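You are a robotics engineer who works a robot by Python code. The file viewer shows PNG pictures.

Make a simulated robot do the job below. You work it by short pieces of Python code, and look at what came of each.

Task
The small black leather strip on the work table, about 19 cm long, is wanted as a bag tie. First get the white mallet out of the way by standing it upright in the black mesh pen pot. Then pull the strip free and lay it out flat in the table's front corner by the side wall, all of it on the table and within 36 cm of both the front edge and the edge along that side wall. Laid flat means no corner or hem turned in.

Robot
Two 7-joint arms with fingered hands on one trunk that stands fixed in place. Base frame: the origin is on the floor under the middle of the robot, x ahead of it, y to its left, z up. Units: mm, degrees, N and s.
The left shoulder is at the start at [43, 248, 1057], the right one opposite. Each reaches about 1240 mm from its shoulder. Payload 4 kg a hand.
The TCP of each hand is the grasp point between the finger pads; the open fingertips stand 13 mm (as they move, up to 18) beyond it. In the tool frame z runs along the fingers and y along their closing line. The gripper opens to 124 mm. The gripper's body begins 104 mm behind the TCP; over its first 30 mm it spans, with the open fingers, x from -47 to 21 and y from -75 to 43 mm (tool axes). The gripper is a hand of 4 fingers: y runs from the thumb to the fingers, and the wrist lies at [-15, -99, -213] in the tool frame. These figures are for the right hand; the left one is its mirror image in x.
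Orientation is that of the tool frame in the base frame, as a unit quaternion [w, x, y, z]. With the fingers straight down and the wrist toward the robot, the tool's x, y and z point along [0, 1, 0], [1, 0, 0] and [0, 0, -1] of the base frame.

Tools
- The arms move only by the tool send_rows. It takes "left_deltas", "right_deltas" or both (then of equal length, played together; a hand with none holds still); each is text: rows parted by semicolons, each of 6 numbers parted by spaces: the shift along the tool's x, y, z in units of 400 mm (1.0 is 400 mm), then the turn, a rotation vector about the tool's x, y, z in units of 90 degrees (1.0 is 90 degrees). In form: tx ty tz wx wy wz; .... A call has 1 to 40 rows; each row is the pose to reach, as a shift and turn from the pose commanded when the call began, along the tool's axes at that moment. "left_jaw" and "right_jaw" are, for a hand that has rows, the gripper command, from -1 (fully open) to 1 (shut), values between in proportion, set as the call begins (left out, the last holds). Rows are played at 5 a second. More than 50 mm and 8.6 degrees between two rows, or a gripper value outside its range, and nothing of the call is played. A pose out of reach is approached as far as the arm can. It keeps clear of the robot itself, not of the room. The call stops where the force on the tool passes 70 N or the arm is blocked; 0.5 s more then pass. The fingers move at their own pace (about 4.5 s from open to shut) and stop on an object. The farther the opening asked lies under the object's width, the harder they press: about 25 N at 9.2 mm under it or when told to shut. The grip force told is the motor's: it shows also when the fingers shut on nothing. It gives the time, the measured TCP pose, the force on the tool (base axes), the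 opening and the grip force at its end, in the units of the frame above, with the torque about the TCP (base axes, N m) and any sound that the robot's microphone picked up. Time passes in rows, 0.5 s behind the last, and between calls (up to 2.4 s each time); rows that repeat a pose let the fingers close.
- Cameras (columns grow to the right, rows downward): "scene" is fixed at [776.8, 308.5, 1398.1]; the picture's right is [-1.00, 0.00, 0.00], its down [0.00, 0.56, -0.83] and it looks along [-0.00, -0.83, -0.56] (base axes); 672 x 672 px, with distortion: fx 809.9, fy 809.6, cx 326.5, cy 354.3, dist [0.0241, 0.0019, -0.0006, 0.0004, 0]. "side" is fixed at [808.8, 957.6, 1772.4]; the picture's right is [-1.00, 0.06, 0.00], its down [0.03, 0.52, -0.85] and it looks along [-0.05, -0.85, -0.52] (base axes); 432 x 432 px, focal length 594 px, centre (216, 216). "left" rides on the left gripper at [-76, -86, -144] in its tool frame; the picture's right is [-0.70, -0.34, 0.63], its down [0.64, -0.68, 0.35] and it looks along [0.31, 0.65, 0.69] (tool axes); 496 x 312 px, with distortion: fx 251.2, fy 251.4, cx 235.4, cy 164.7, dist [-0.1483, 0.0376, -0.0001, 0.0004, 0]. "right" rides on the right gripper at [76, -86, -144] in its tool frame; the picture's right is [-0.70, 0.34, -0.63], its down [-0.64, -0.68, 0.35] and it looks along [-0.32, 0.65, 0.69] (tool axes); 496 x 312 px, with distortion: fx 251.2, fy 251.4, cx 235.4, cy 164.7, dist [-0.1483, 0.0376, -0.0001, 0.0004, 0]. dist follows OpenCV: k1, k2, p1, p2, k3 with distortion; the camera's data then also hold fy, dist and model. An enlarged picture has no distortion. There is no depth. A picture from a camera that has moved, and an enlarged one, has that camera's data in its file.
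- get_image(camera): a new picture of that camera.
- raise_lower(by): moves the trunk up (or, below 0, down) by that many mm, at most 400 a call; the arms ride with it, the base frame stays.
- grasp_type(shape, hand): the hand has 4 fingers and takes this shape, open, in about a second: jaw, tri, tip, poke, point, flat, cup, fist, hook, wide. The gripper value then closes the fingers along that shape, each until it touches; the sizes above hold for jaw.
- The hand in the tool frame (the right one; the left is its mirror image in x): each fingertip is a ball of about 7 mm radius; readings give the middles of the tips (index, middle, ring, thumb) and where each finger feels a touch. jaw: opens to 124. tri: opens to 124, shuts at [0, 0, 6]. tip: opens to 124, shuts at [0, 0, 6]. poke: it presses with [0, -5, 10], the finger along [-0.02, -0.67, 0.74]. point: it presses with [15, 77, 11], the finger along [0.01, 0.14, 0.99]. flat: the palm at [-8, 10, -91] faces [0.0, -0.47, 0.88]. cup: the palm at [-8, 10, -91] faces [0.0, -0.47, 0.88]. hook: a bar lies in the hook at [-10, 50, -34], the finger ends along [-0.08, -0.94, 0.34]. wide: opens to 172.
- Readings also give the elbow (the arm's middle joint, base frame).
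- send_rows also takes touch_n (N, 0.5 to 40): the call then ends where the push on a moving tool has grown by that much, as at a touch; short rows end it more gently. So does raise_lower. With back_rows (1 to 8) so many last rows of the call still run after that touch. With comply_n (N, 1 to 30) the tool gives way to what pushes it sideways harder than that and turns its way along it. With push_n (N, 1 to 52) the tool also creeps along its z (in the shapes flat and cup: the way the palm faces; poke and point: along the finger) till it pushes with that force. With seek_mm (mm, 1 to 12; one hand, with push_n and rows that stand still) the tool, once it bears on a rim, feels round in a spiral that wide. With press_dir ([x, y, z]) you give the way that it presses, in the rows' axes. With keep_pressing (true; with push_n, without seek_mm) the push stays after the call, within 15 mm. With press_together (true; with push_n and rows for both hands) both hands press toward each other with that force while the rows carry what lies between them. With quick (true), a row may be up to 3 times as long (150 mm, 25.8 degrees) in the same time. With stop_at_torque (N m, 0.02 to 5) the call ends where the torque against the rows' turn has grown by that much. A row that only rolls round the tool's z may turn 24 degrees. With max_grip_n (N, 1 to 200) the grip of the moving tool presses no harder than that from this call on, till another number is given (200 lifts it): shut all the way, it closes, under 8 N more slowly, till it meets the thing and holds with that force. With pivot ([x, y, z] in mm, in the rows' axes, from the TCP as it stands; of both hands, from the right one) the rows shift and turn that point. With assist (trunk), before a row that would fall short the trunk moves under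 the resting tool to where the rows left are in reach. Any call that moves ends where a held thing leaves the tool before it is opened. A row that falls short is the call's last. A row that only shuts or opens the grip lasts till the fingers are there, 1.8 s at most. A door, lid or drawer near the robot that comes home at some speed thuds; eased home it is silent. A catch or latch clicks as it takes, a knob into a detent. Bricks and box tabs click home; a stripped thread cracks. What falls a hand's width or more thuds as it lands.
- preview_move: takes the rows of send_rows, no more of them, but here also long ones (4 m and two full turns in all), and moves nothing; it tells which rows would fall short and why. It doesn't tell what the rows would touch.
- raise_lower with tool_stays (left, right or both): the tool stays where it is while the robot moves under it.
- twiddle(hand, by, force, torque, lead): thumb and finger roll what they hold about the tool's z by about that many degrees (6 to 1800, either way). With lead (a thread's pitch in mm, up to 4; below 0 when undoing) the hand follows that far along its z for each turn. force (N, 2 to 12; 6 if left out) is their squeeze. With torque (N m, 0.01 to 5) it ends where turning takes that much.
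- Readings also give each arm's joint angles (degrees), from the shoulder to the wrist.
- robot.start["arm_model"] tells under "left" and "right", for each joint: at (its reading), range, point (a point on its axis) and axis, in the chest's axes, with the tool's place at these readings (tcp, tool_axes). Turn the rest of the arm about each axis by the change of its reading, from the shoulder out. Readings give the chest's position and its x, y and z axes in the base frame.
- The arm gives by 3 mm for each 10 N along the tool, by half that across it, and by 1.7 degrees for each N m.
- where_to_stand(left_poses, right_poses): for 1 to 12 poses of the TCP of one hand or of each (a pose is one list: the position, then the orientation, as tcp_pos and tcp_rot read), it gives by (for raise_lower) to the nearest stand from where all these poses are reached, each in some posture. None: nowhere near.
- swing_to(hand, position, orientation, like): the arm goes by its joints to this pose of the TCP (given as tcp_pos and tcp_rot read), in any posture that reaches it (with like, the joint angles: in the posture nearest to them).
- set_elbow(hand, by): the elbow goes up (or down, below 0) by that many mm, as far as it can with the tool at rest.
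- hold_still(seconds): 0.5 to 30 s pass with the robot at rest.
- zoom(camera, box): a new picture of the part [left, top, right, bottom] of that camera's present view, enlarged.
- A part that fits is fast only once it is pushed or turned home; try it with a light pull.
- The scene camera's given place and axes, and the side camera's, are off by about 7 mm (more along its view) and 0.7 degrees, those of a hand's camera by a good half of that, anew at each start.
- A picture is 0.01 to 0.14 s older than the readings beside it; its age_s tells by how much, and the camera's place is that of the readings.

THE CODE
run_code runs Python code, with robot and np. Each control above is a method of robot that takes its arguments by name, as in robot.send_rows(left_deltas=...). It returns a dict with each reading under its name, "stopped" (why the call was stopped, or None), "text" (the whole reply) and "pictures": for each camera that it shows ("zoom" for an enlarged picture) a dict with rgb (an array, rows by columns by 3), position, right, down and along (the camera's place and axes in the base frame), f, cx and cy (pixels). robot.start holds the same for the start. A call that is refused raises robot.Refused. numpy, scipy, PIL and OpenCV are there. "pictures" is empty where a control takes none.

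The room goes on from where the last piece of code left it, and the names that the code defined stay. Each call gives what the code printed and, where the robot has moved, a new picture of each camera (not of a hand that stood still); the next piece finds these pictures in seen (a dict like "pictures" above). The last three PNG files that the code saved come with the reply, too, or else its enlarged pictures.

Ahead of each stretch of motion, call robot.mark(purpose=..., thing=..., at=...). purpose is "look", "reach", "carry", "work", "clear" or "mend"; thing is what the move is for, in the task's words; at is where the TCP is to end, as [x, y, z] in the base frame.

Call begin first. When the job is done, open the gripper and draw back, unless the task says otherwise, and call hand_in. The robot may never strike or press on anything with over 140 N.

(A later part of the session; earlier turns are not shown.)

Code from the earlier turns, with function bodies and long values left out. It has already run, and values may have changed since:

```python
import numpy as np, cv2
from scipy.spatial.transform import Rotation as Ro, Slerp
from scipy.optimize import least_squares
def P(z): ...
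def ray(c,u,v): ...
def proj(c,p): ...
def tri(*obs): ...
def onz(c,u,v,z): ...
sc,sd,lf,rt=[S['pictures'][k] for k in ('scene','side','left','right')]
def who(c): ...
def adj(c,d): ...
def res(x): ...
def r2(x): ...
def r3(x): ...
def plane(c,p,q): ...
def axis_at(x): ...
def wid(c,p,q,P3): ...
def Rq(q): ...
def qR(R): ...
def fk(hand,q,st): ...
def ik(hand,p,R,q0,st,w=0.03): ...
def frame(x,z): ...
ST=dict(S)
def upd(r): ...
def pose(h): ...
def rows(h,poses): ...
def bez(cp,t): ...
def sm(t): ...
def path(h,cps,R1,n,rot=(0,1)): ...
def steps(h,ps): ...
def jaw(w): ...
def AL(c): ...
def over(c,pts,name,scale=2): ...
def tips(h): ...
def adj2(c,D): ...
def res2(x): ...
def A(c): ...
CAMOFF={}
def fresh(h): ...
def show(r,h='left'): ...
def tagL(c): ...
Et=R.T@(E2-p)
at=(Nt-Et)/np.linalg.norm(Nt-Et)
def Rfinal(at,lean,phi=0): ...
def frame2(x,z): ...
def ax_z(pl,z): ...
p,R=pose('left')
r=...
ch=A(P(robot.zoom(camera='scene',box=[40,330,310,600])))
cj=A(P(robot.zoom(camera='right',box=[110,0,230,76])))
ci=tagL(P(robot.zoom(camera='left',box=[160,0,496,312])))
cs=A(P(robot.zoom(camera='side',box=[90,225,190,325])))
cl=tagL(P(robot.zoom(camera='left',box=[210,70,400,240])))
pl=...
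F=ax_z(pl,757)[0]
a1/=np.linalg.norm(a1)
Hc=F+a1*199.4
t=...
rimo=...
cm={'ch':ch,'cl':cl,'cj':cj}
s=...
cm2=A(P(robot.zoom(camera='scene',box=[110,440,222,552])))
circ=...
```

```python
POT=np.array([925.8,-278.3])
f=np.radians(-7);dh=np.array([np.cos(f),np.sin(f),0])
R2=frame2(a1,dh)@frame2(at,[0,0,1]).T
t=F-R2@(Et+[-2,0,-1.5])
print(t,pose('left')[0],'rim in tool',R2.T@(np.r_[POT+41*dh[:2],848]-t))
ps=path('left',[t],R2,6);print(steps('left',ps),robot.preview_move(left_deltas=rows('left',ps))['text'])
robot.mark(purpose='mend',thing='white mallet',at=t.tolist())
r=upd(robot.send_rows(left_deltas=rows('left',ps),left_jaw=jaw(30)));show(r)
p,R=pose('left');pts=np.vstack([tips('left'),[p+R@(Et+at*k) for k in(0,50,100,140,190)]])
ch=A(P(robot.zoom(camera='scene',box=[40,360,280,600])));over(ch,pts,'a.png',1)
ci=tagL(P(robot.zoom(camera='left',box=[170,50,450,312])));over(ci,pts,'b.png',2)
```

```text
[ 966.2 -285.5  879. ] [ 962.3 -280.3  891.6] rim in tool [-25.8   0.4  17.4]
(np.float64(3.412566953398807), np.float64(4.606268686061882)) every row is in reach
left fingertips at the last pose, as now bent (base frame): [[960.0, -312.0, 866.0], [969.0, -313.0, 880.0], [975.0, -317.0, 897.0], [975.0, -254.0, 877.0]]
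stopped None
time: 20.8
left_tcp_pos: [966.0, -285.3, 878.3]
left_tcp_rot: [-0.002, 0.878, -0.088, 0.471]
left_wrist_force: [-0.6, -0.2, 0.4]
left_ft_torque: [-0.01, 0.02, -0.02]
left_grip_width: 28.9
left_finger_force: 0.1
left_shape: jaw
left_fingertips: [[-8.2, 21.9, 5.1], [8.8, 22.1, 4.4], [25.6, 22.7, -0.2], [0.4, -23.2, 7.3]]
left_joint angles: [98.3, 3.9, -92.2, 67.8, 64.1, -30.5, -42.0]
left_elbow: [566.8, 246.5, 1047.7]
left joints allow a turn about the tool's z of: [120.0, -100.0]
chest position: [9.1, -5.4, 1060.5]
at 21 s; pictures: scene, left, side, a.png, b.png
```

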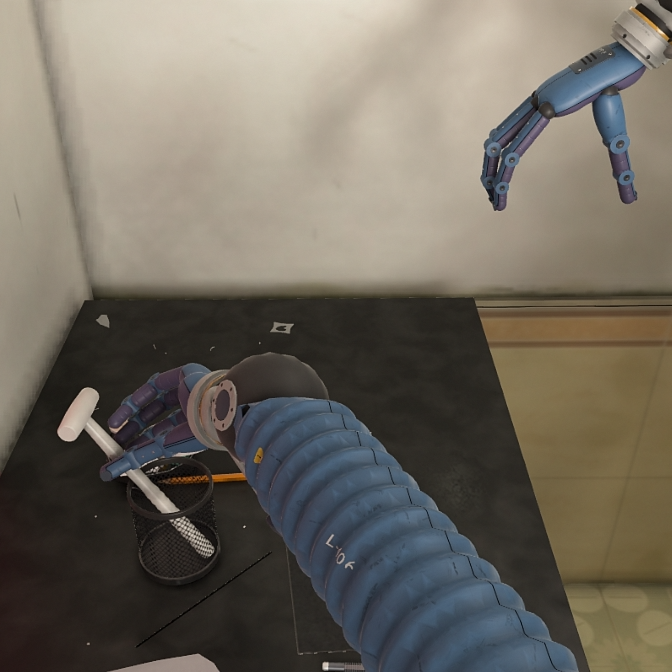

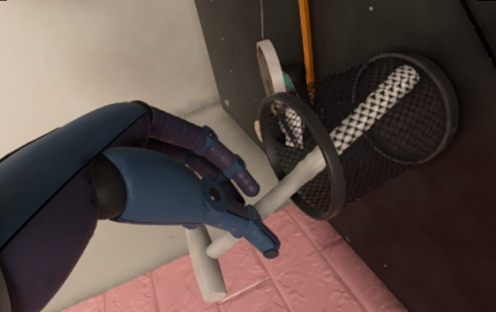

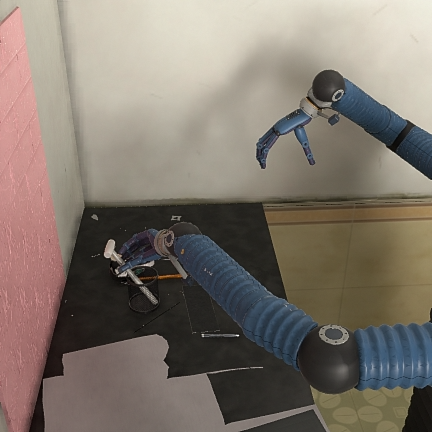

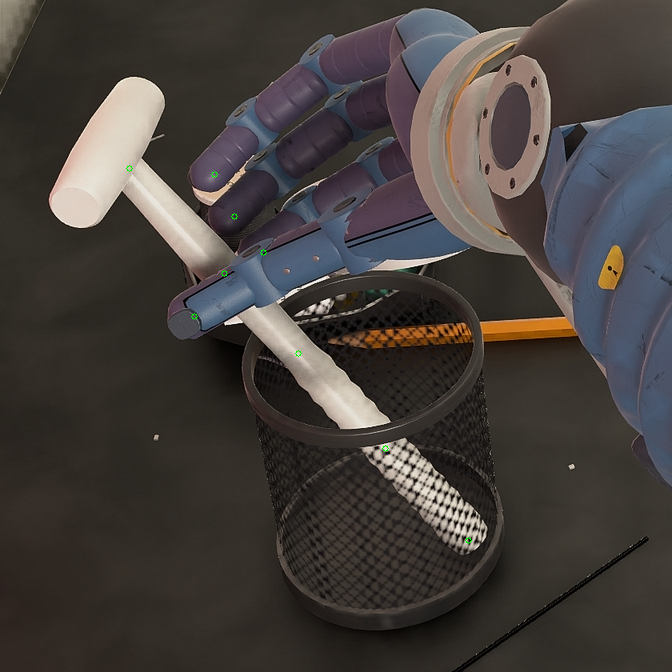

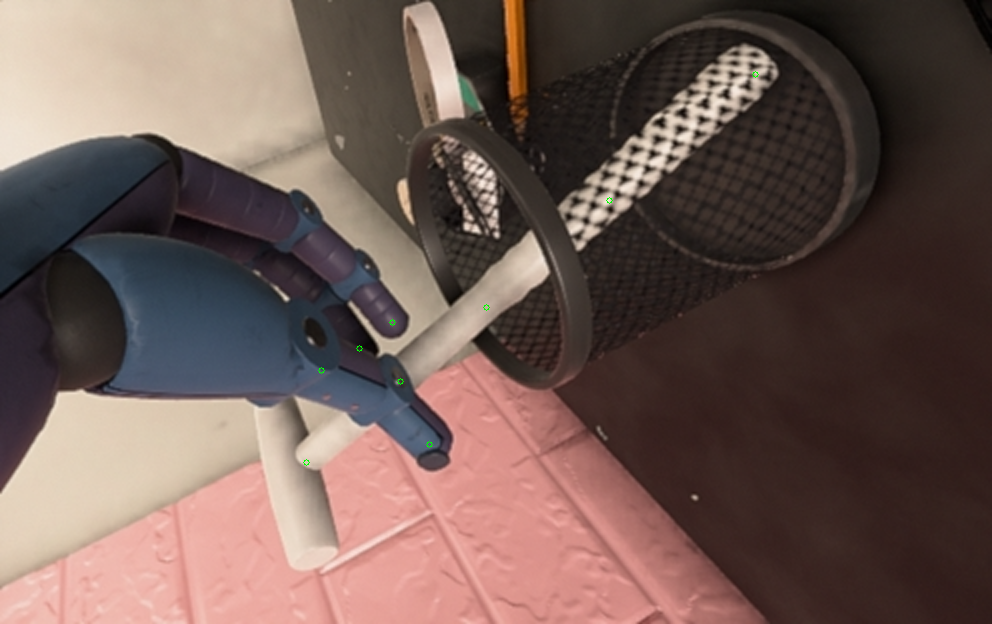

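```python
r=upd(robot.send_rows(left_deltas='0 0 0 0 0 0',left_jaw=1,max_grip_n=12));show(r)
assert 6<r['left_grip_width']<15
p,R=pose('left');Et2=Et+[-2,0,-1]
R3=Rfinal(at,6,-7);F0=p+R@Et2;F1=np.r_[POT+17*dh[:2],758]
sl=Slerp([0,1],Ro.from_matrix([R,R3]));ps=[]
for i in range(1,10):
    s_=sm(i/9);RR=sl(s_).as_matrix();ft=F0+(F1-F0)*s_**1.25+[0,0,5*np.sin(np.pi*s_)**.6 if 0<s_<1 else 0]
    ps.append((ft-RR@Et2,RR));a_=RR@at;q_=ft+a_*(848-ft[2])/a_[2];print(ft,'at rim',np.linalg.norm(q_[:2]-POT).round(1))
print(robot.preview_move(left_deltas=rows('left',ps))['text'])
robot.mark(purpose='mend',thing='white mallet',at=ps[-1][0].tolist())
r=upd(robot.send_rows(left_deltas=rows('left',ps)));show(r)
def look3():
    global ch,ci,cj
    p,R=pose('left');pts=np.vstack([[p+R@(Et2+at*k) for k in(0,50,100,140,190)]]);print(pts)
    ch=A(P(robot.zoom(camera='scene',box=[40,360,280,600])));over(ch,pts,'a.png',1)
    ci=tagL(P(robot.zoom(camera='left',box=[170,0,496,280])));over(ci,pts,'b.png',2)
    cj=A(P(robot.zoom(camera='right',box=[110,0,230,76])));over(cj,pts,'c.png',2)
look3()
```

```text
stopped None
time: 22.4
left_tcp_pos: [965.8, -285.3, 878.2]
left_tcp_rot: [-0.002, 0.878, -0.088, 0.471]
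left_wrist_force: [-0.3, -0.4, 0.9]
left_mean force: [-0.07, -0.3, 0.24]
left_ft_torque: [0.0, -0.02, -0.05]
left_grip_width: 9.3
left_finger_force: 11.9
left_shape: jaw
left_fingertips: [[-8.5, 10.2, 5.2], [8.2, 10.3, 5.1], [24.8, 6.1, 1.1], [-0.4, -14.2, 6.5]]
left_touch: [[-8.1, 6.6, 6.4], [8.8, 3.3, 5.9], [24.8, 2.4, 4.7], [0.5, -7.2, 5.5]]
left_joint angles: [98.3, 3.9, -92.1, 67.9, 63.8, -30.5, -41.9]
left_elbow: [566.8, 246.5, 1047.7]
left joints allow a turn about the tool's z of: [120.0, -100.0]
chest position: [9.0, -5.3, 1060.6]
[ 894.9 -272.4  757.1] at rim 25.3
[ 897.8 -272.9  758.7] at rim 22.1
[ 903.2 -273.8  760.3] at rim 19.6
[ 910.4 -275.   761.4] at rim 18.7
[ 918.9 -276.4  761.8] at rim 19.6
[ 927.5 -277.8  761.4] at rim 21.6
[ 935.1 -279.1  760.5] at rim 23.8
[ 940.6 -280.   759.2] at rim 25.7
[ 942.7 -280.4  758. ] at rim 26.5
every row is in reach
left fingertips at the last pose, as now bent (base frame): [[954.0, -288.0, 891.0], [956.0, -290.0, 908.0], [955.0, -286.0, 925.0], [960.0, -265.0, 900.0]]
stopped None
time: 24.6
left_tcp_pos: [952.0, -279.1, 900.8]
left_tcp_rot: [0.022, 0.747, -0.068, 0.661]
left_wrist_force: [0.7, 0.3, -1.0]
left_ft_torque: [0.02, 0.04, 0.0]
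left_grip_width: 8.6
left_finger_force: 11.4
left_shape: jaw
left_fingertips: [[-8.8, 9.7, 6.6], [8.6, 9.3, 5.8], [26.2, 5.1, 0.3], [-0.4, -14.2, 6.5]]
left_touch: [[-8.8, 6.2, 5.6], [8.6, 4.2, 6.4], [25.5, 1.3, 3.7], [-1.3, -6.8, 5.6]]
left_joint angles: [83.4, 7.6, -79.0, 78.8, 9.8, -27.5, -24.9]
left_elbow: [542.9, 283.1, 918.1]
left joints allow a turn about the tool's z of: [110.0, -50.0]
chest position: [8.9, -5.1, 1060.5]
[[ 942.  -278.4  758.7]
 [ 947.4 -279.2  808.4]
 [ 952.7 -280.   858.1]
 [ 956.9 -280.7  897.9]
 [ 962.3 -281.5  947.6]]
at 25 s; pictures: scene, left, side, a.png, b.png, c.png
```

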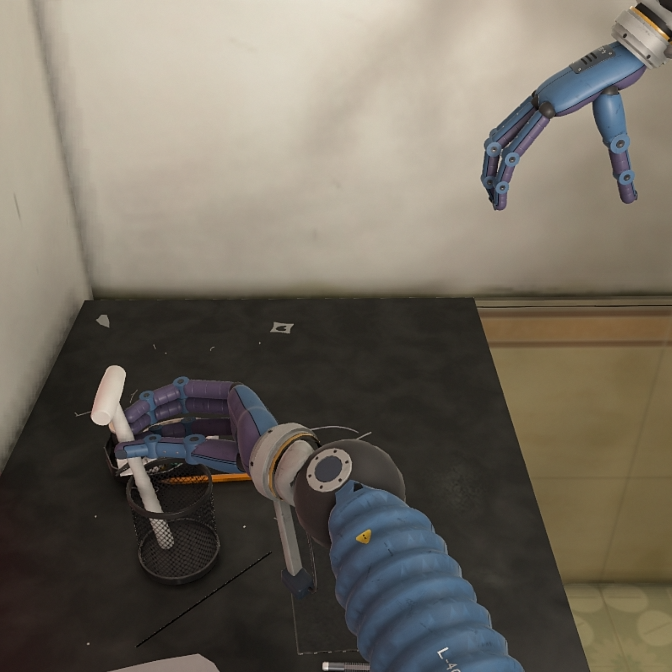

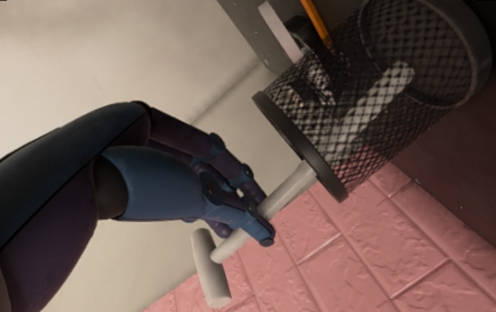

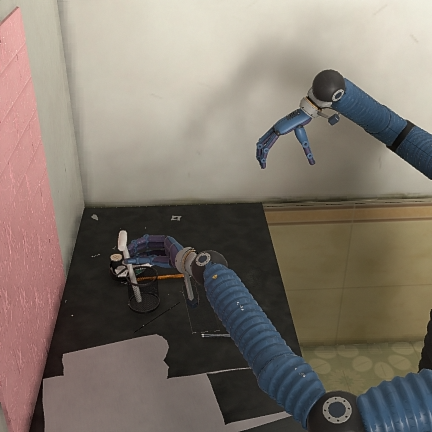

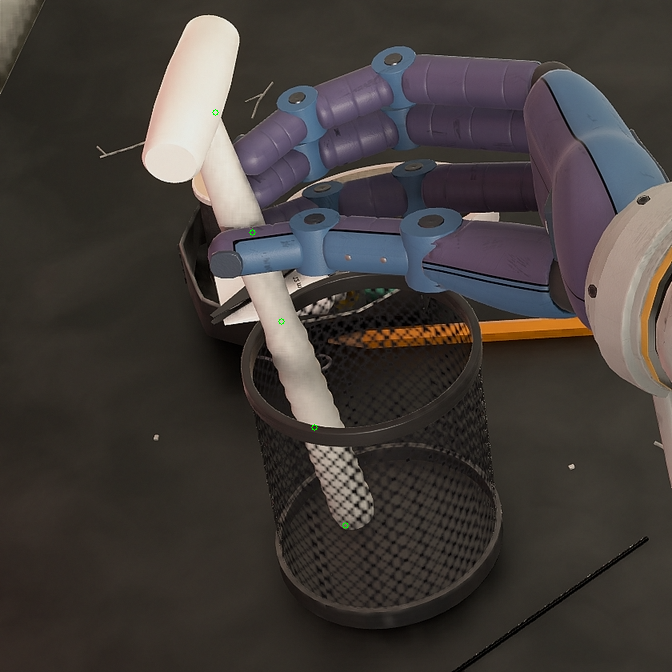

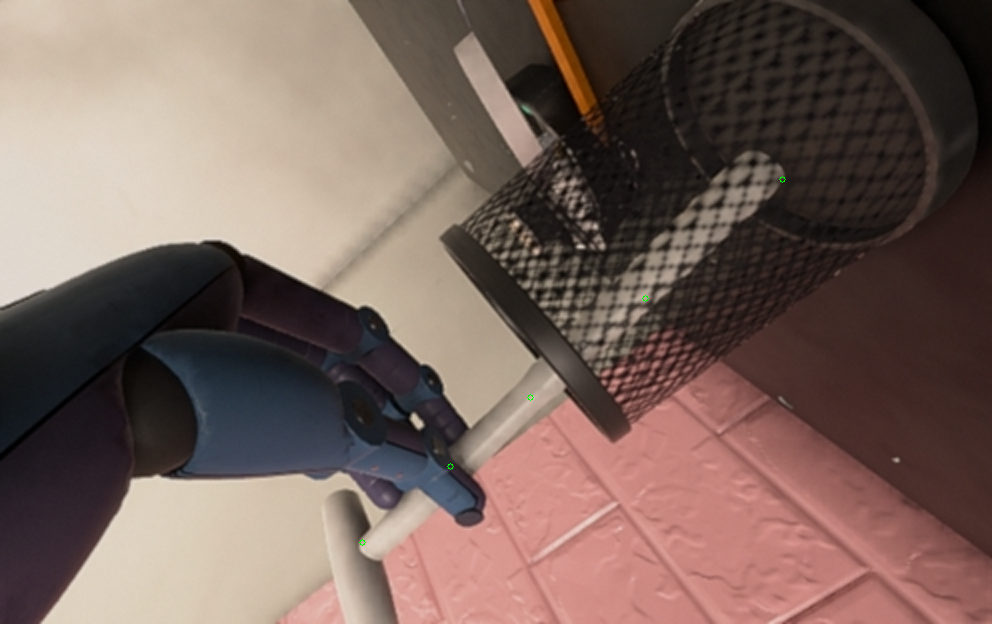

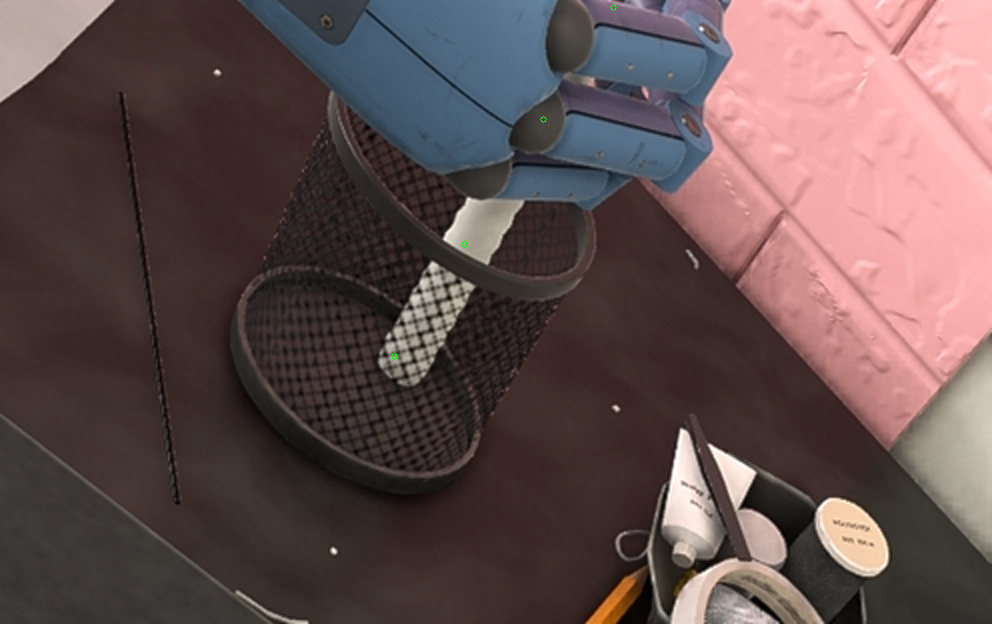

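```python
print('foot',*tri((ch,353,517),(cj,400/2,371/2),(ci,768/2,168/2)))
print('neck',*tri((ch,207,122),(ci,371/2,547/2)))
pl=[plane(ch,(353,517),(222,165)),plane(ci,(768/2,168/2),(380/2,540/2)),plane(cj,(400/2,371/2),(495/2,202/2))]
for z in(757,846,900,946): print(*ax_z(pl,z))
F=ax_z(pl,757)[0];a1=ax_z(pl,920)[0]-F;a1/=np.linalg.norm(a1);print('lean',np.degrees(np.arccos(a1[2])),'dir',np.degrees(np.arctan2(a1[1],a1[0])))
cm2=A(P(robot.zoom(camera='scene',box=[110,440,222,552])))
circ=[np.r_[np.array([926.4,-278.8])+rr*np.array([np.cos(a),np.sin(a)]),zz] for a in np.linspace(0,2*np.pi,25)[:-1] for rr,zz in((38,847),(41.3,842))]
circ+= [ax_z(pl,z)[0] for z in(757,800,846,900,946)]
cs=A(P(robot.zoom(camera='side',box=[95,225,185,315])))
over(cm2,circ,'a.png',1.5);over(cs,circ,'b.png',2);over(cj,circ,'c.png',2)
```

```text
foot [ 939.8 -283.1  758.1] [0.2 0.3 0.3]
neck [ 964.4 -278.6  945.7] [0.1 0.1]
[ 939.7 -283.1  757. ] [ 0.2 -0.2  0.1]
[ 951.1 -280.3  846. ] [ 0.2 -0.2  0.1]
[ 958.  -278.6  900. ] [ 0.2 -0.2  0.1]
[ 963.9 -277.1  946. ] [ 0.2 -0.2  0.1]
lean 7.51738729688832 dir 13.844475352410848
at 25 s; pictures: a.png, b.png, c.png
```

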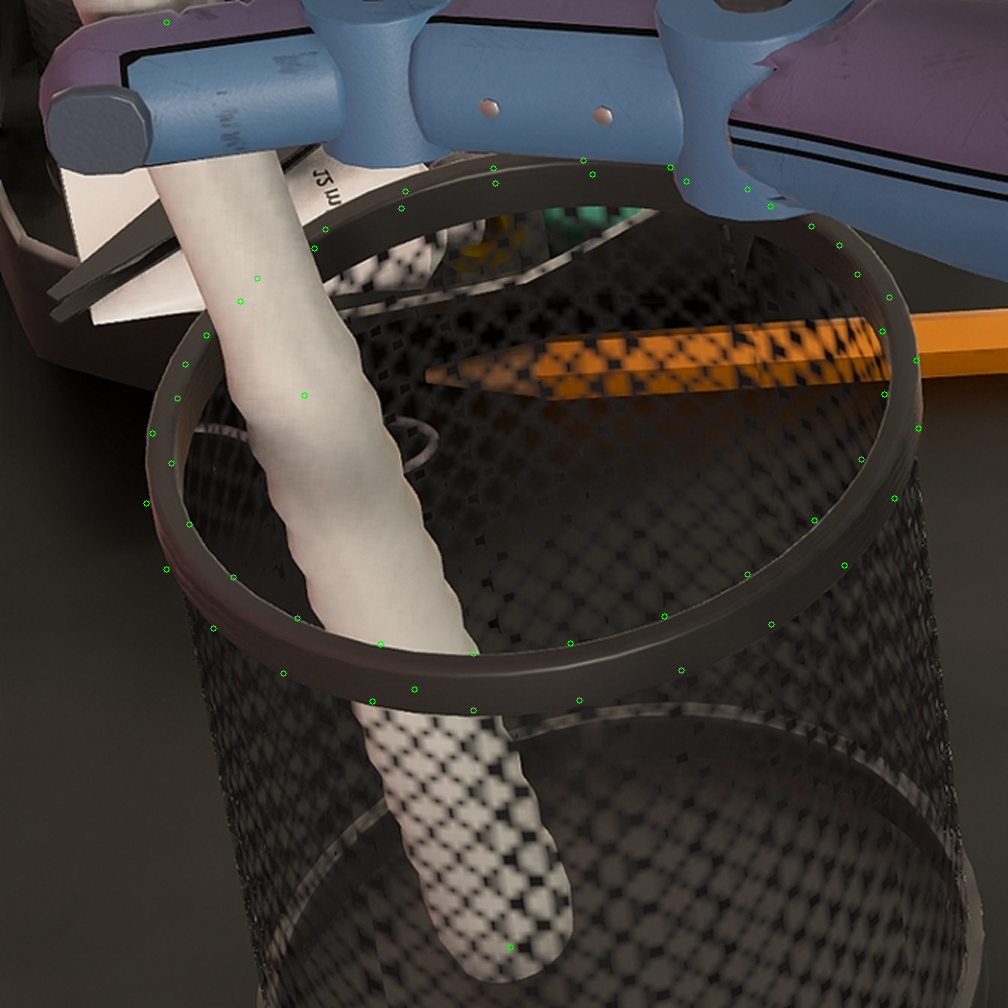

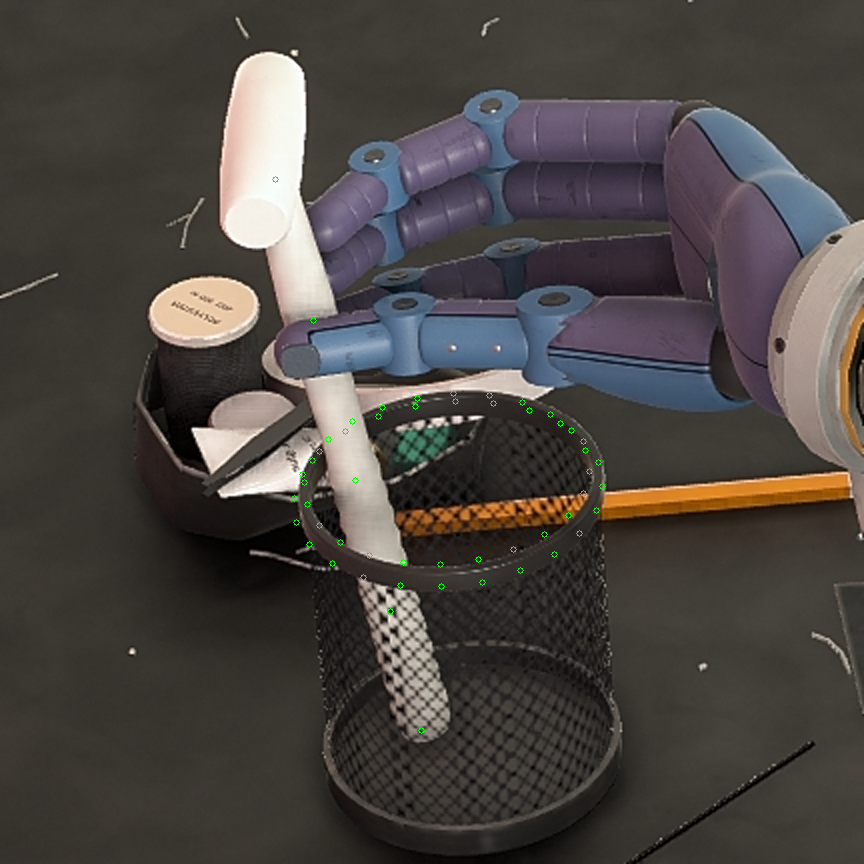

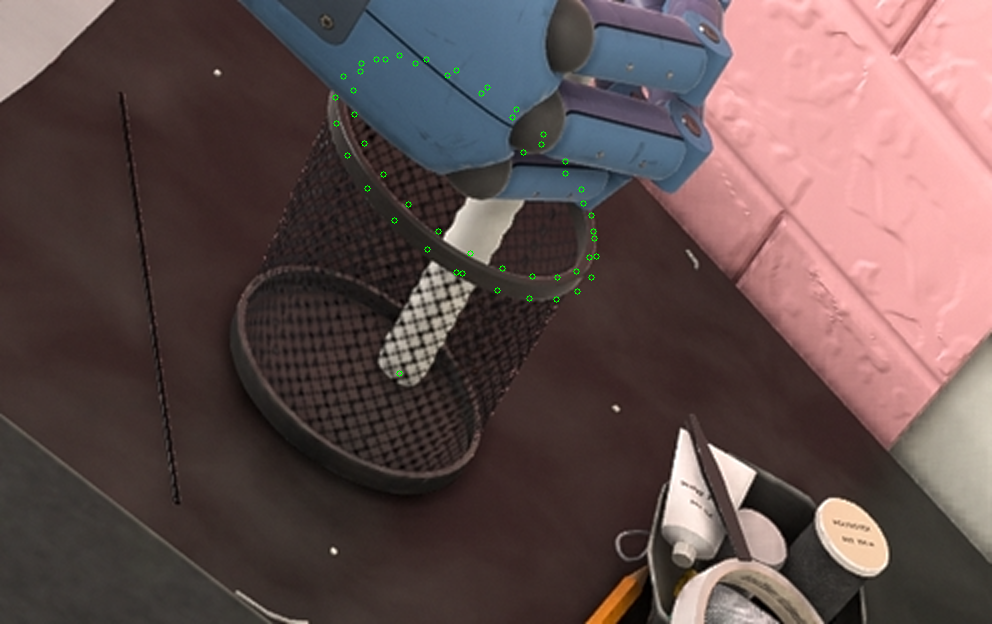

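```python
POT=np.array([926.1,-278.5])
p,R=pose('left');Fw=np.array([939.8,-283.1,758.1]);aw=np.array([964.2,-277.9,945.8])-Fw;aw/=np.linalg.norm(aw)
Et2=R.T@(Fw-p);at=R.T@aw
l=np.radians(5.3);an=np.array([np.sin(l),0,np.cos(l)]);ax=np.cross(aw,an)
R3=Ro.from_rotvec(ax).as_matrix()@R
F1=np.r_[POT+[28.3-94*np.tan(l),0],752.6];t=F1-R3@Et2;print(F1,t,p)
sl=Slerp([0,1],Ro.from_matrix([R,R3]));ps=[]
for s_,sz in((.3,0),(.75,.1),(1,.35),(1,.7),(1,1)):
    RR=sl(s_).as_matrix();ft=Fw+(F1-Fw)*[s_,s_,sz];ps.append((ft-RR@Et2,RR))
robot.mark(purpose='mend',thing='white mallet',at=t.tolist())
r=upd(robot.send_rows(left_deltas=rows('left',ps)));show(r)
look3()
```

```text
[ 945.7 -278.5  752.6] [ 952.6 -278.4  895.7] [ 952.  -279.1  900.8]
stopped None
time: 25.8
left_tcp_pos: [951.1, -278.7, 897.6]
left_tcp_rot: [0.011, 0.734, -0.075, 0.675]
left_wrist_force: [0.0, 0.1, 1.9]
left_ft_torque: [-0.01, -0.01, 0.01]
left_grip_width: 8.5
left_finger_force: 11.7
left_shape: jaw
left_fingertips: [[-8.8, 9.7, 6.6], [8.6, 9.3, 5.8], [26.2, 5.1, 0.3], [-0.4, -14.2, 6.5]]
left_touch: [[-8.5, 5.7, 6.0], [8.2, 3.9, 6.1], [24.0, 0.7, 5.2], [-0.6, -6.7, 5.2]]
left_joint angles: [82.7, 7.6, -79.1, 78.6, 7.4, -27.2, -25.7]
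left_elbow: [543.4, 283.0, 911.9]
left joints allow a turn about the tool's z of: [110.0, -50.0]
chest position: [8.8, -5.1, 1060.6]
[[ 944.6 -279.4  754.5]
 [ 949.1 -279.2  804.3]
 [ 953.5 -278.9  854.1]
 [ 957.1 -278.7  893.9]
 [ 961.6 -278.5  943.7]]
at 26 s; pictures: scene, left, side, a.png, b.png, c.png
```

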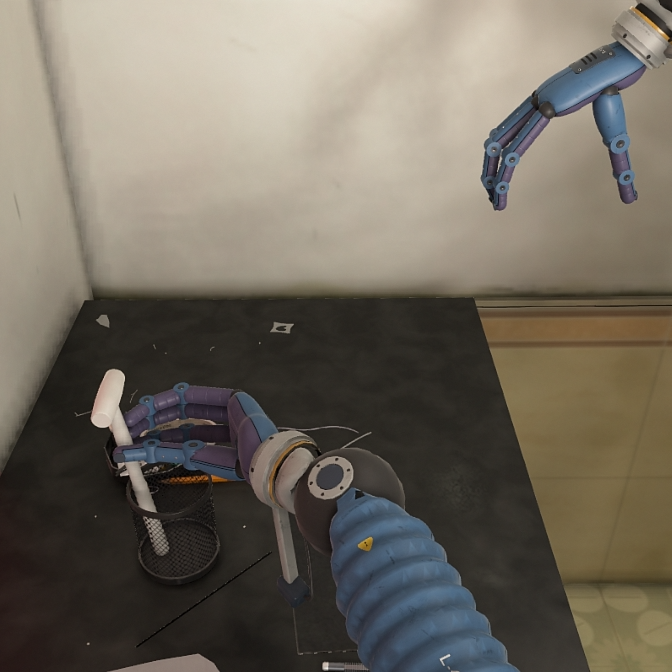

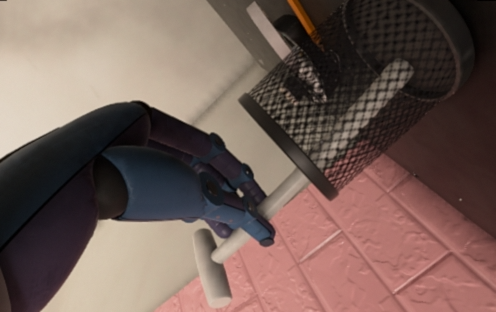

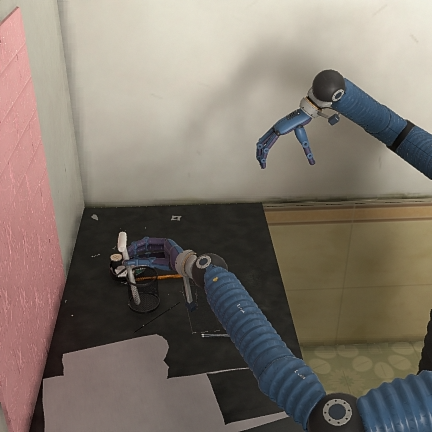

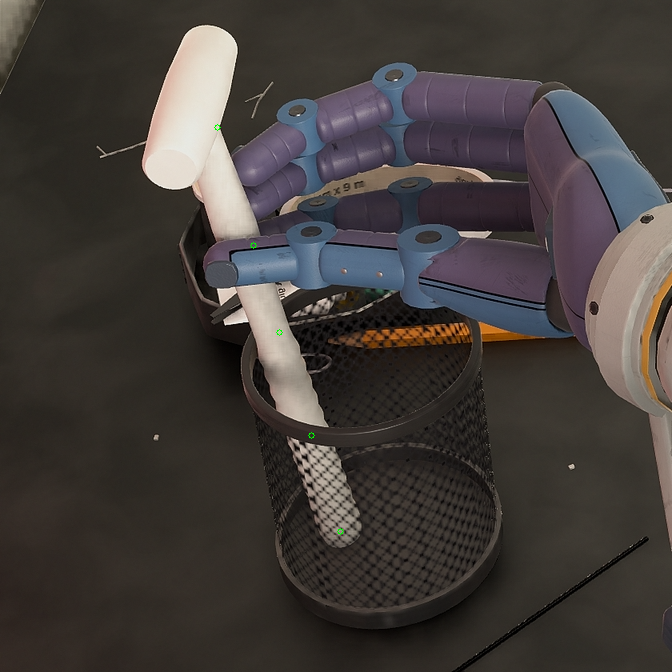

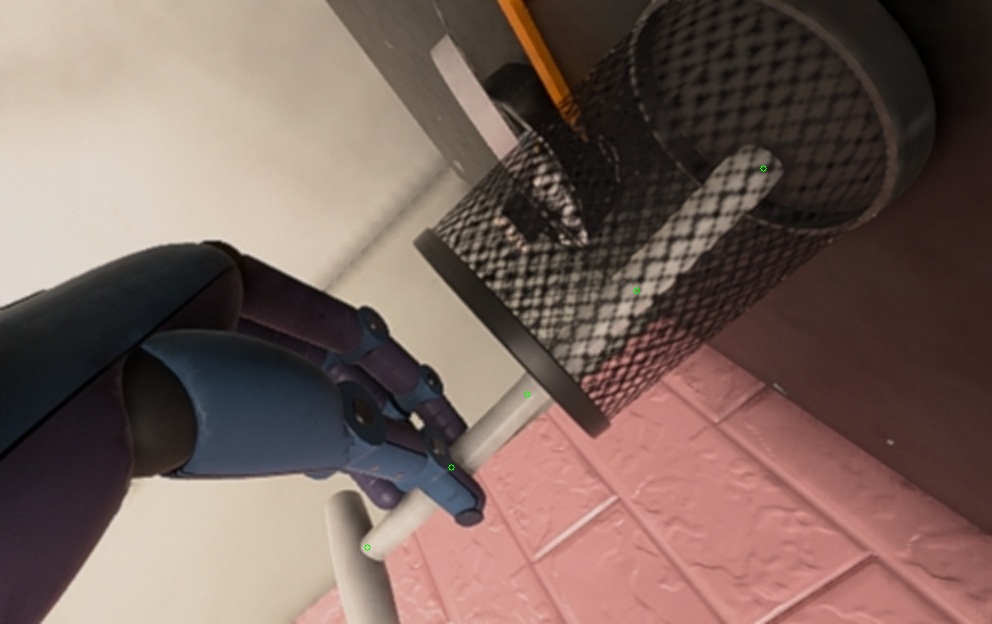

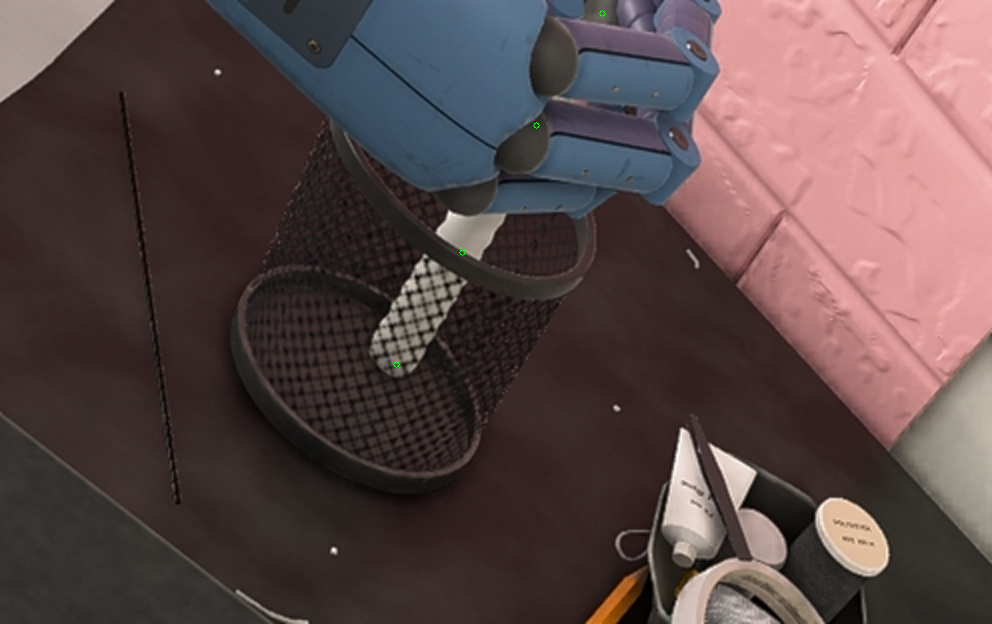

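```python
robot.mark(purpose='clear',thing='white mallet',at=pose('left')[0].tolist())
r=upd(robot.send_rows(left_deltas='0 0 0 0 0 0',left_jaw=jaw(45)));show(r)
look3()
```

```text
stopped None
time: 27.4
left_tcp_pos: [952.1, -277.4, 895.7]
left_tcp_rot: [0.011, 0.734, -0.076, 0.675]
left_wrist_force: [0.3, 0.5, -0.7]
left_mean force: [-0.19, -0.04, 1.02]
left_ft_torque: [-0.03, -0.03, 0.0]
left_grip_width: 46.7
left_finger_force: 0.0
left_shape: jaw
left_fingertips: [[-7.2, 28.9, 4.4], [9.1, 29.3, 4.7], [25.9, 29.8, -0.3], [0.3, -31.8, 6.4]]
left_joint angles: [82.7, 7.6, -79.1, 78.6, 7.4, -27.2, -25.7]
left_elbow: [544.8, 279.6, 912.3]
left joints allow a turn about the tool's z of: [110.0, -50.0]
chest position: [8.9, -5.1, 1060.5]
[[ 945.6 -277.9  752.6]
 [ 950.1 -277.7  802.4]
 [ 954.5 -277.6  852.2]
 [ 958.1 -277.5  892. ]
 [ 962.5 -277.3  941.8]]
at 27 s; pictures: scene, left, side, a.png, b.png, c.png
```

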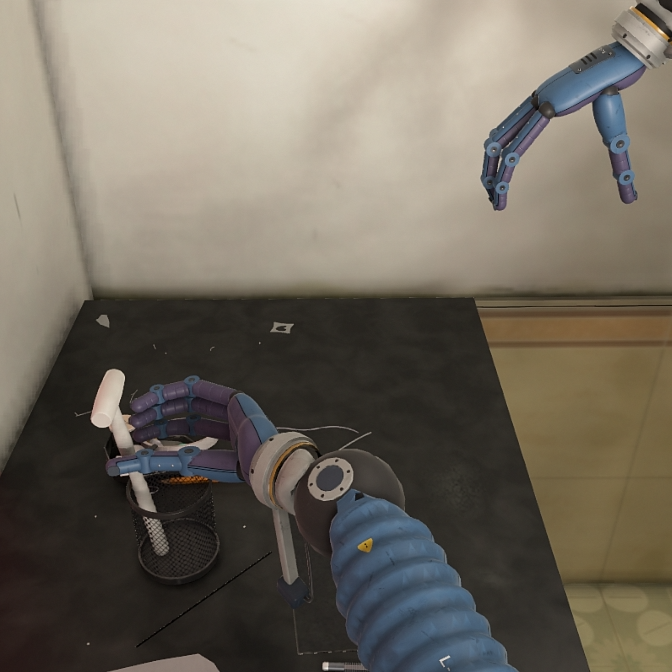

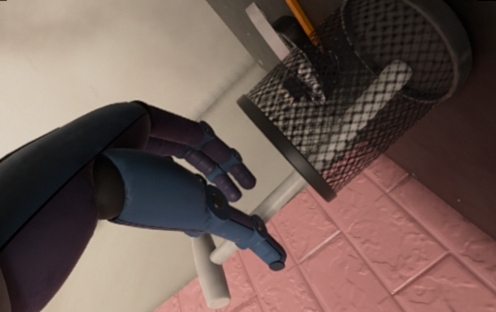

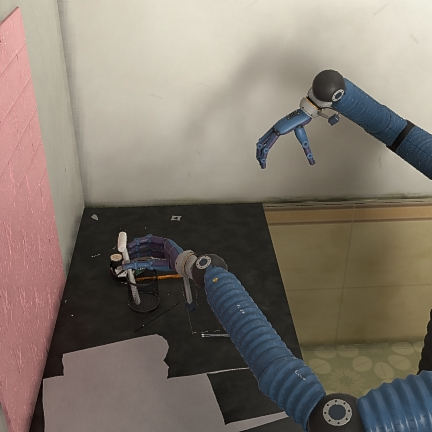

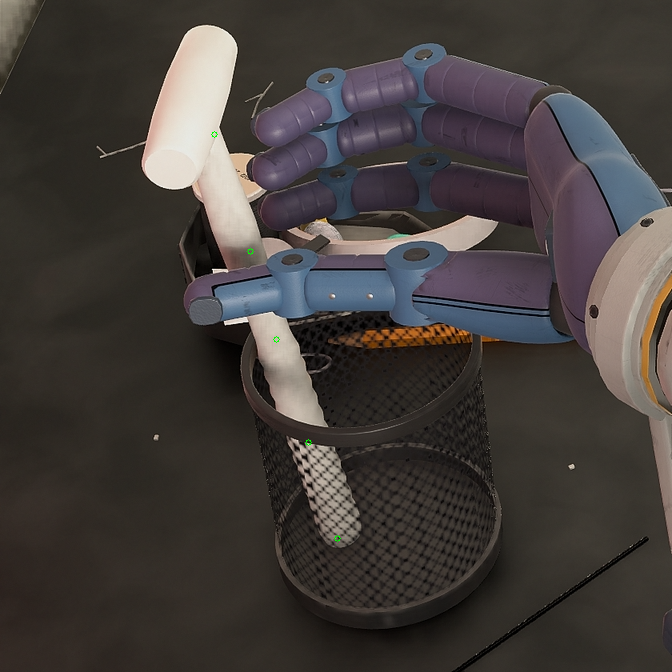

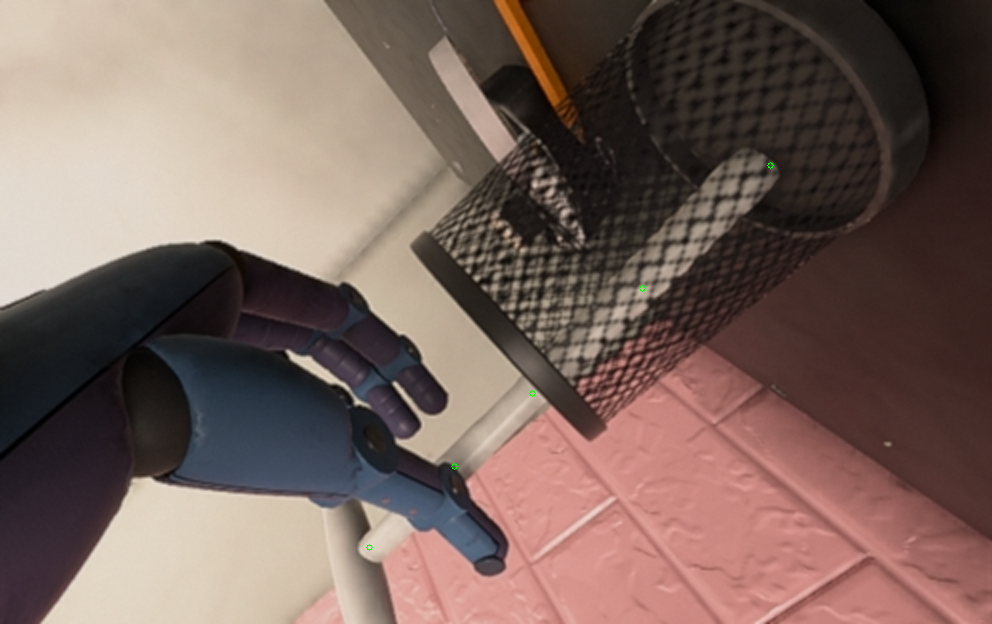

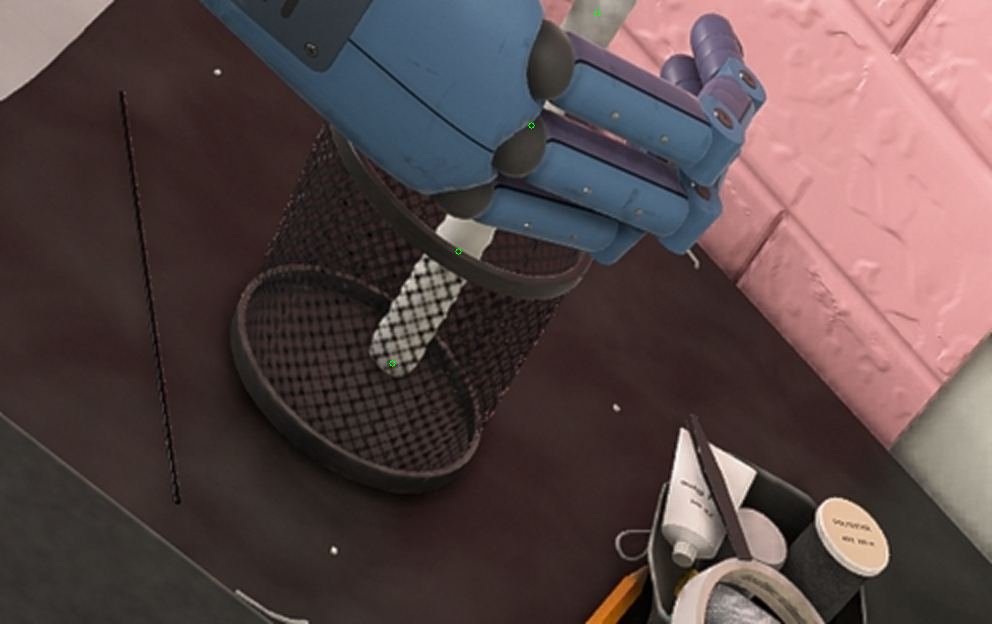

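```python
SC=A(sc)
cs_=np.array([onz(SC,*uv,750.6) for uv in((282,503),(343.5,502),(374,649),(299,653))]);print(cs_)
far=(cs_[0]+cs_[1])/2;near=(cs_[2]+cs_[3])/2;sd_=(far-near)/np.linalg.norm(far-near);print(far,near,np.degrees(np.arctan2(sd_[1],sd_[0])))
Q=far-sd_*45
def Ryaw(a,tilt=0):
    a=np.radians(a);return frame([-np.sin(a),np.cos(a),0],[0,0,-1])@Ro.from_rotvec([np.radians(tilt),0,0]).as_matrix()
Rr=Ryaw(-35,2)
print('tips z',(np.array([[8,24,5.2],[-9,24,4.8],[-26,25,0],[0,-24,7]])@Rr.T))
pl_,Rl_=pose('left');lt=np.array([770,-20,950.])
N=20
pL=path('left',[pl_-Rl_[:,2]*130,pl_-Rl_[:,2]*170+[0,40,30],lt],Rl_,15);pL+=[pL[-1]]*(N-15)
hov=np.r_[Q[:2],780]
pR=path('right',[pose('right')[0]+[60,20,-20],hov+[0,0,110],hov],Rr,N,rot=(0,.9))
print(steps('left',pL),steps('right',pR))
ql=np.array(ST['left_joint angles']);qr=np.array(ST['right_joint angles'])
for (a,Ra),(b,Rb) in zip(pL,pR):
    ql,e1=ik('left',a,Ra,ql,ST);qr,e2=ik('right',b,Rb,qr,ST)
    def body(h,q,p,R):
        J=fk(h,q,ST)[2];return np.array([J[3]+(J[5]-J[3])*k for k in np.linspace(0,1,8)]+[p,p+R@CAMOFF[h],p+R@[0,70,-60],p+R@[0,-40,-150]])
    B1,B2=body('left',ql,a,Ra),body('right',qr,b,Rb)
    print(a,b,np.linalg.norm(B1[:,None]-B2[None],axis=2).min().round(),B1[0].round(),B2[0].round())
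print(ql,qr)
print(robot.preview_move(left_deltas=rows('left',pL),right_deltas=rows('right',pR))['text'])
```

```text
[[ 823.4 -349.5  750.6]
 [ 755.3 -350.5  750.6]
 [ 731.6 -162.4  750.6]
 [ 800.1 -158.7  750.6]]
[ 789.4 -350.   750.6] [ 765.8 -160.6  750.6] -82.91408622869596
tips z [[ 24.1  -7.1  -6. ]
 [ 14.3 -21.   -5.6]
 [  5.6 -35.6  -0.9]
 [-19.8  13.9  -6.2]]
(np.float64(35.418175185919), np.float64(2.1725334214740564e-15)) (np.float64(40.77208860907389), np.float64(2.909049924221907))
[ 947.2 -276.8  896.2] [ 518.1 -511.3 1041.1] 396.0 [543. 279. 911.] [  90. -765.  996.]
[ 934.  -274.9  897.5] [ 522.2 -509.7 1039.7] 383.0 [541. 286. 907.] [  88. -766. 1006.]
[ 914.8 -271.5  900. ] [ 529.3 -506.4 1036.7] 362.0 [539. 296. 903.] [  84. -768. 1027.]
[ 892.3 -265.9  903.6] [ 539.9 -500.6 1031.9] 337.0 [536. 308. 899.] [  77. -769. 1067.]
[ 868.9 -257.3  908.3] [ 554.3 -491.6 1024.6] 308.0 [533. 322. 895.] [  74. -765. 1122.]
[ 846.7 -244.8  914. ] [ 572.7 -479.1 1014.4] 279.0 [530. 339. 894.] [  83. -755. 1175.]
[ 826.8 -227.5  920.4] [ 594.6 -463.1 1001.1] 252.0 [526. 359. 894.] [ 105. -739. 1221.]
[ 810.2 -204.9  927. ] [ 619.4 -444.2  984.8] 223.0 [520. 384. 896.] [ 138. -719. 1260.]
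[ 797.  -177.   933.2] [ 645.9 -423.1  965.8] 205.0 [512. 412. 899.] [ 178. -695. 1289.]
[ 787.1 -144.8  938.7] [ 672.8 -401.1  944.5] 200.0 [502. 444. 904.] [ 221. -669. 1308.]
[ 780.1 -110.4  943.2] [ 698.7 -379.4  921.8] 174.0 [488. 477. 910.] [ 263. -642. 1318.]
[775.3 -76.7 946.4] [ 722.3 -359.3  898.4] 155.0 [472. 509. 917.] [ 302. -616. 1321.]
[772.2 -47.7 948.5] [ 742.4 -341.9  875.1] 147.0 [457. 536. 923.] [ 335. -592. 1318.]
[770.5 -27.5 949.6] [ 758.4 -327.9  853. ] 144.0 [445. 554. 928.] [ 362. -573. 1312.]
[770. -20. 950.] [ 770.  -317.7  832.6] 139.0 [440. 560. 929.] [ 383. -557. 1304.]
[770. -20. 950.] [ 777.5 -311.   814.9] 133.0 [440. 560. 929.] [ 398. -547. 1296.]
[770. -20. 950.] [ 781.6 -307.3  800.3] 131.0 [440. 560. 929.] [ 408. -540. 1289.]
[770. -20. 950.] [ 783.4 -305.8  789.3] 131.0 [440. 560. 929.] [ 414. -537. 1283.]
[770. -20. 950.] [ 783.8 -305.4  782.4] 132.0 [440. 560. 929.] [ 417. -535. 1280.]
[770. -20. 950.] [ 783.8 -305.3  780. ] 132.0 [440. 560. 929.] [ 418. -535. 1278.]
[ 80.3  40.8 -76.1 121.6  11.9 -37.4 -24.7] [-46.1 144.4  33.7 106.2  69.6 -56.7 109.5]
every row is in reach
left fingertips at the last pose, as now bent (base frame): [[771.0, -49.0, 939.0], [772.0, -51.0, 956.0], [768.0, -53.0, 973.0], [781.0, 10.0, 952.0]]
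right fingertips at the last pose, as now bent (base frame): [[844.0, -338.0, 773.0], [834.0, -352.0, 773.0], [825.0, -367.0, 778.0], [726.0, -266.0, 782.0]]
at 27 s; pictures: scene, side
```

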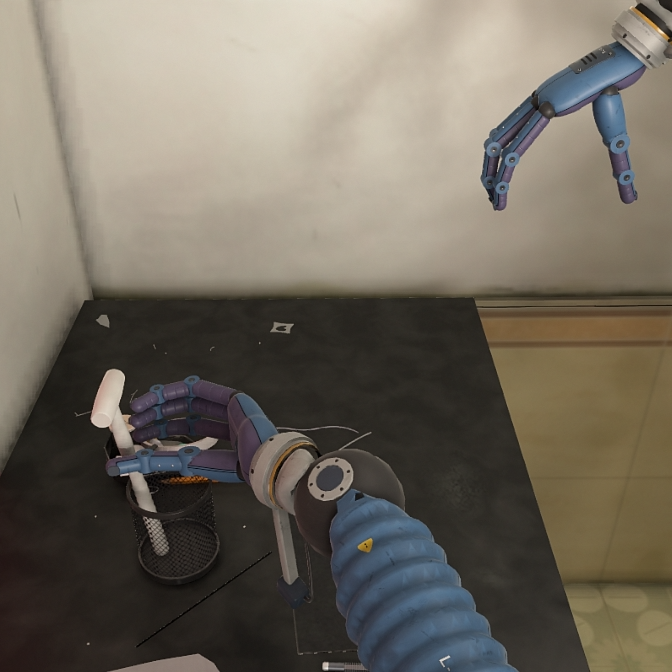

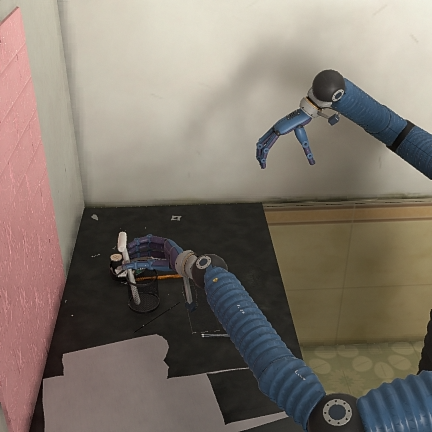

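```python
lt=np.array([770,0,950.])
pL=path('left',[pl_-Rl_[:,2]*130,pl_-Rl_[:,2]*170+[0,40,30],lt],Rl_,14)
robot.mark(purpose='clear',thing='white mallet',at=lt.tolist())
r=upd(robot.send_rows(left_deltas=rows('left',pL),left_jaw=-1));show(r)
cst=A(P(robot.zoom(camera='right',box=[20,0,230,132])))
assert r['stopped'] is None
Q=far-sd_*52+[-1.5,0,0];Rr=Ryaw(-30,2);hov=np.r_[Q[:2],779]
pR=path('right',[pose('right')[0]+[60,40,-30],hov+[0,0,110],hov],Rr,18,rot=(0,.9))
robot.mark(purpose='reach',thing='black leather strip',at=[float(Q[0]),float(Q[1]),764.])
r=upd(robot.send_rows(right_deltas=rows('right',pR),right_jaw=jaw(28)));show(r,'right')
print(tips('right'))
cz=P(robot.zoom(camera='right',box=[60,80,380,312]))
cz2=P(robot.zoom(camera='side',box=[95,215,255,375]))
```

```text
stopped None
time: 30.6
left_tcp_pos: [771.2, -0.8, 950.8]
left_tcp_rot: [0.011, 0.734, -0.076, 0.675]
left_wrist_force: [-0.1, 0.1, 0.0]
left_ft_torque: [0.0, -0.01, -0.01]
left_grip_width: 116.4
left_finger_force: 0.0
left_shape: jaw
left_fingertips: [[-7.8, 67.5, 5.1], [8.6, 69.4, 5.2], [24.6, 69.2, 0.6], [0.0, -68.6, 0.8]]
left_joint angles: [81.5, 43.6, -76.9, 122.8, 12.3, -36.0, -23.8]
left_elbow: [427.2, 582.2, 942.9]
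left joints allow a turn about the tool's z of: [210.0, -80.0]
chest position: [8.2, -2.0, 1060.1]
stopped None
time: 35.3
right_tcp_pos: [779.6, -300.8, 778.4]
right_tcp_rot: [-0.015, 0.865, 0.501, -0.011]
right_wrist_force: [0.7, 0.2, -0.1]
right_ft_torque: [-0.01, -0.02, 0.02]
right_grip_width: 27.9
right_finger_force: 0.0
right_shape: jaw
right_fingertips: [[8.0, 21.8, 4.0], [-8.8, 21.4, 4.6], [-25.6, 21.8, 0.0], [0.2, -21.7, 7.0]]
right_joint angles: [-47.8, 140.3, 38.2, 108.0, 66.2, -58.3, 104.5]
right_elbow: [402.6, -562.8, 1256.7]
right joints allow a turn about the tool's z of: [90.0, -50.0]
chest position: [9.3, -0.7, 1061.0]
[[ 802.3 -304.6  773.6]
 [ 793.6 -319.   773. ]
 [ 785.8 -333.8  777.7]
 [ 760.7 -289.7  772.2]]
at 35 s; pictures: scene, right, left, side, 081_zoom.png, 083_zoom.png, 084_zoom.png
```

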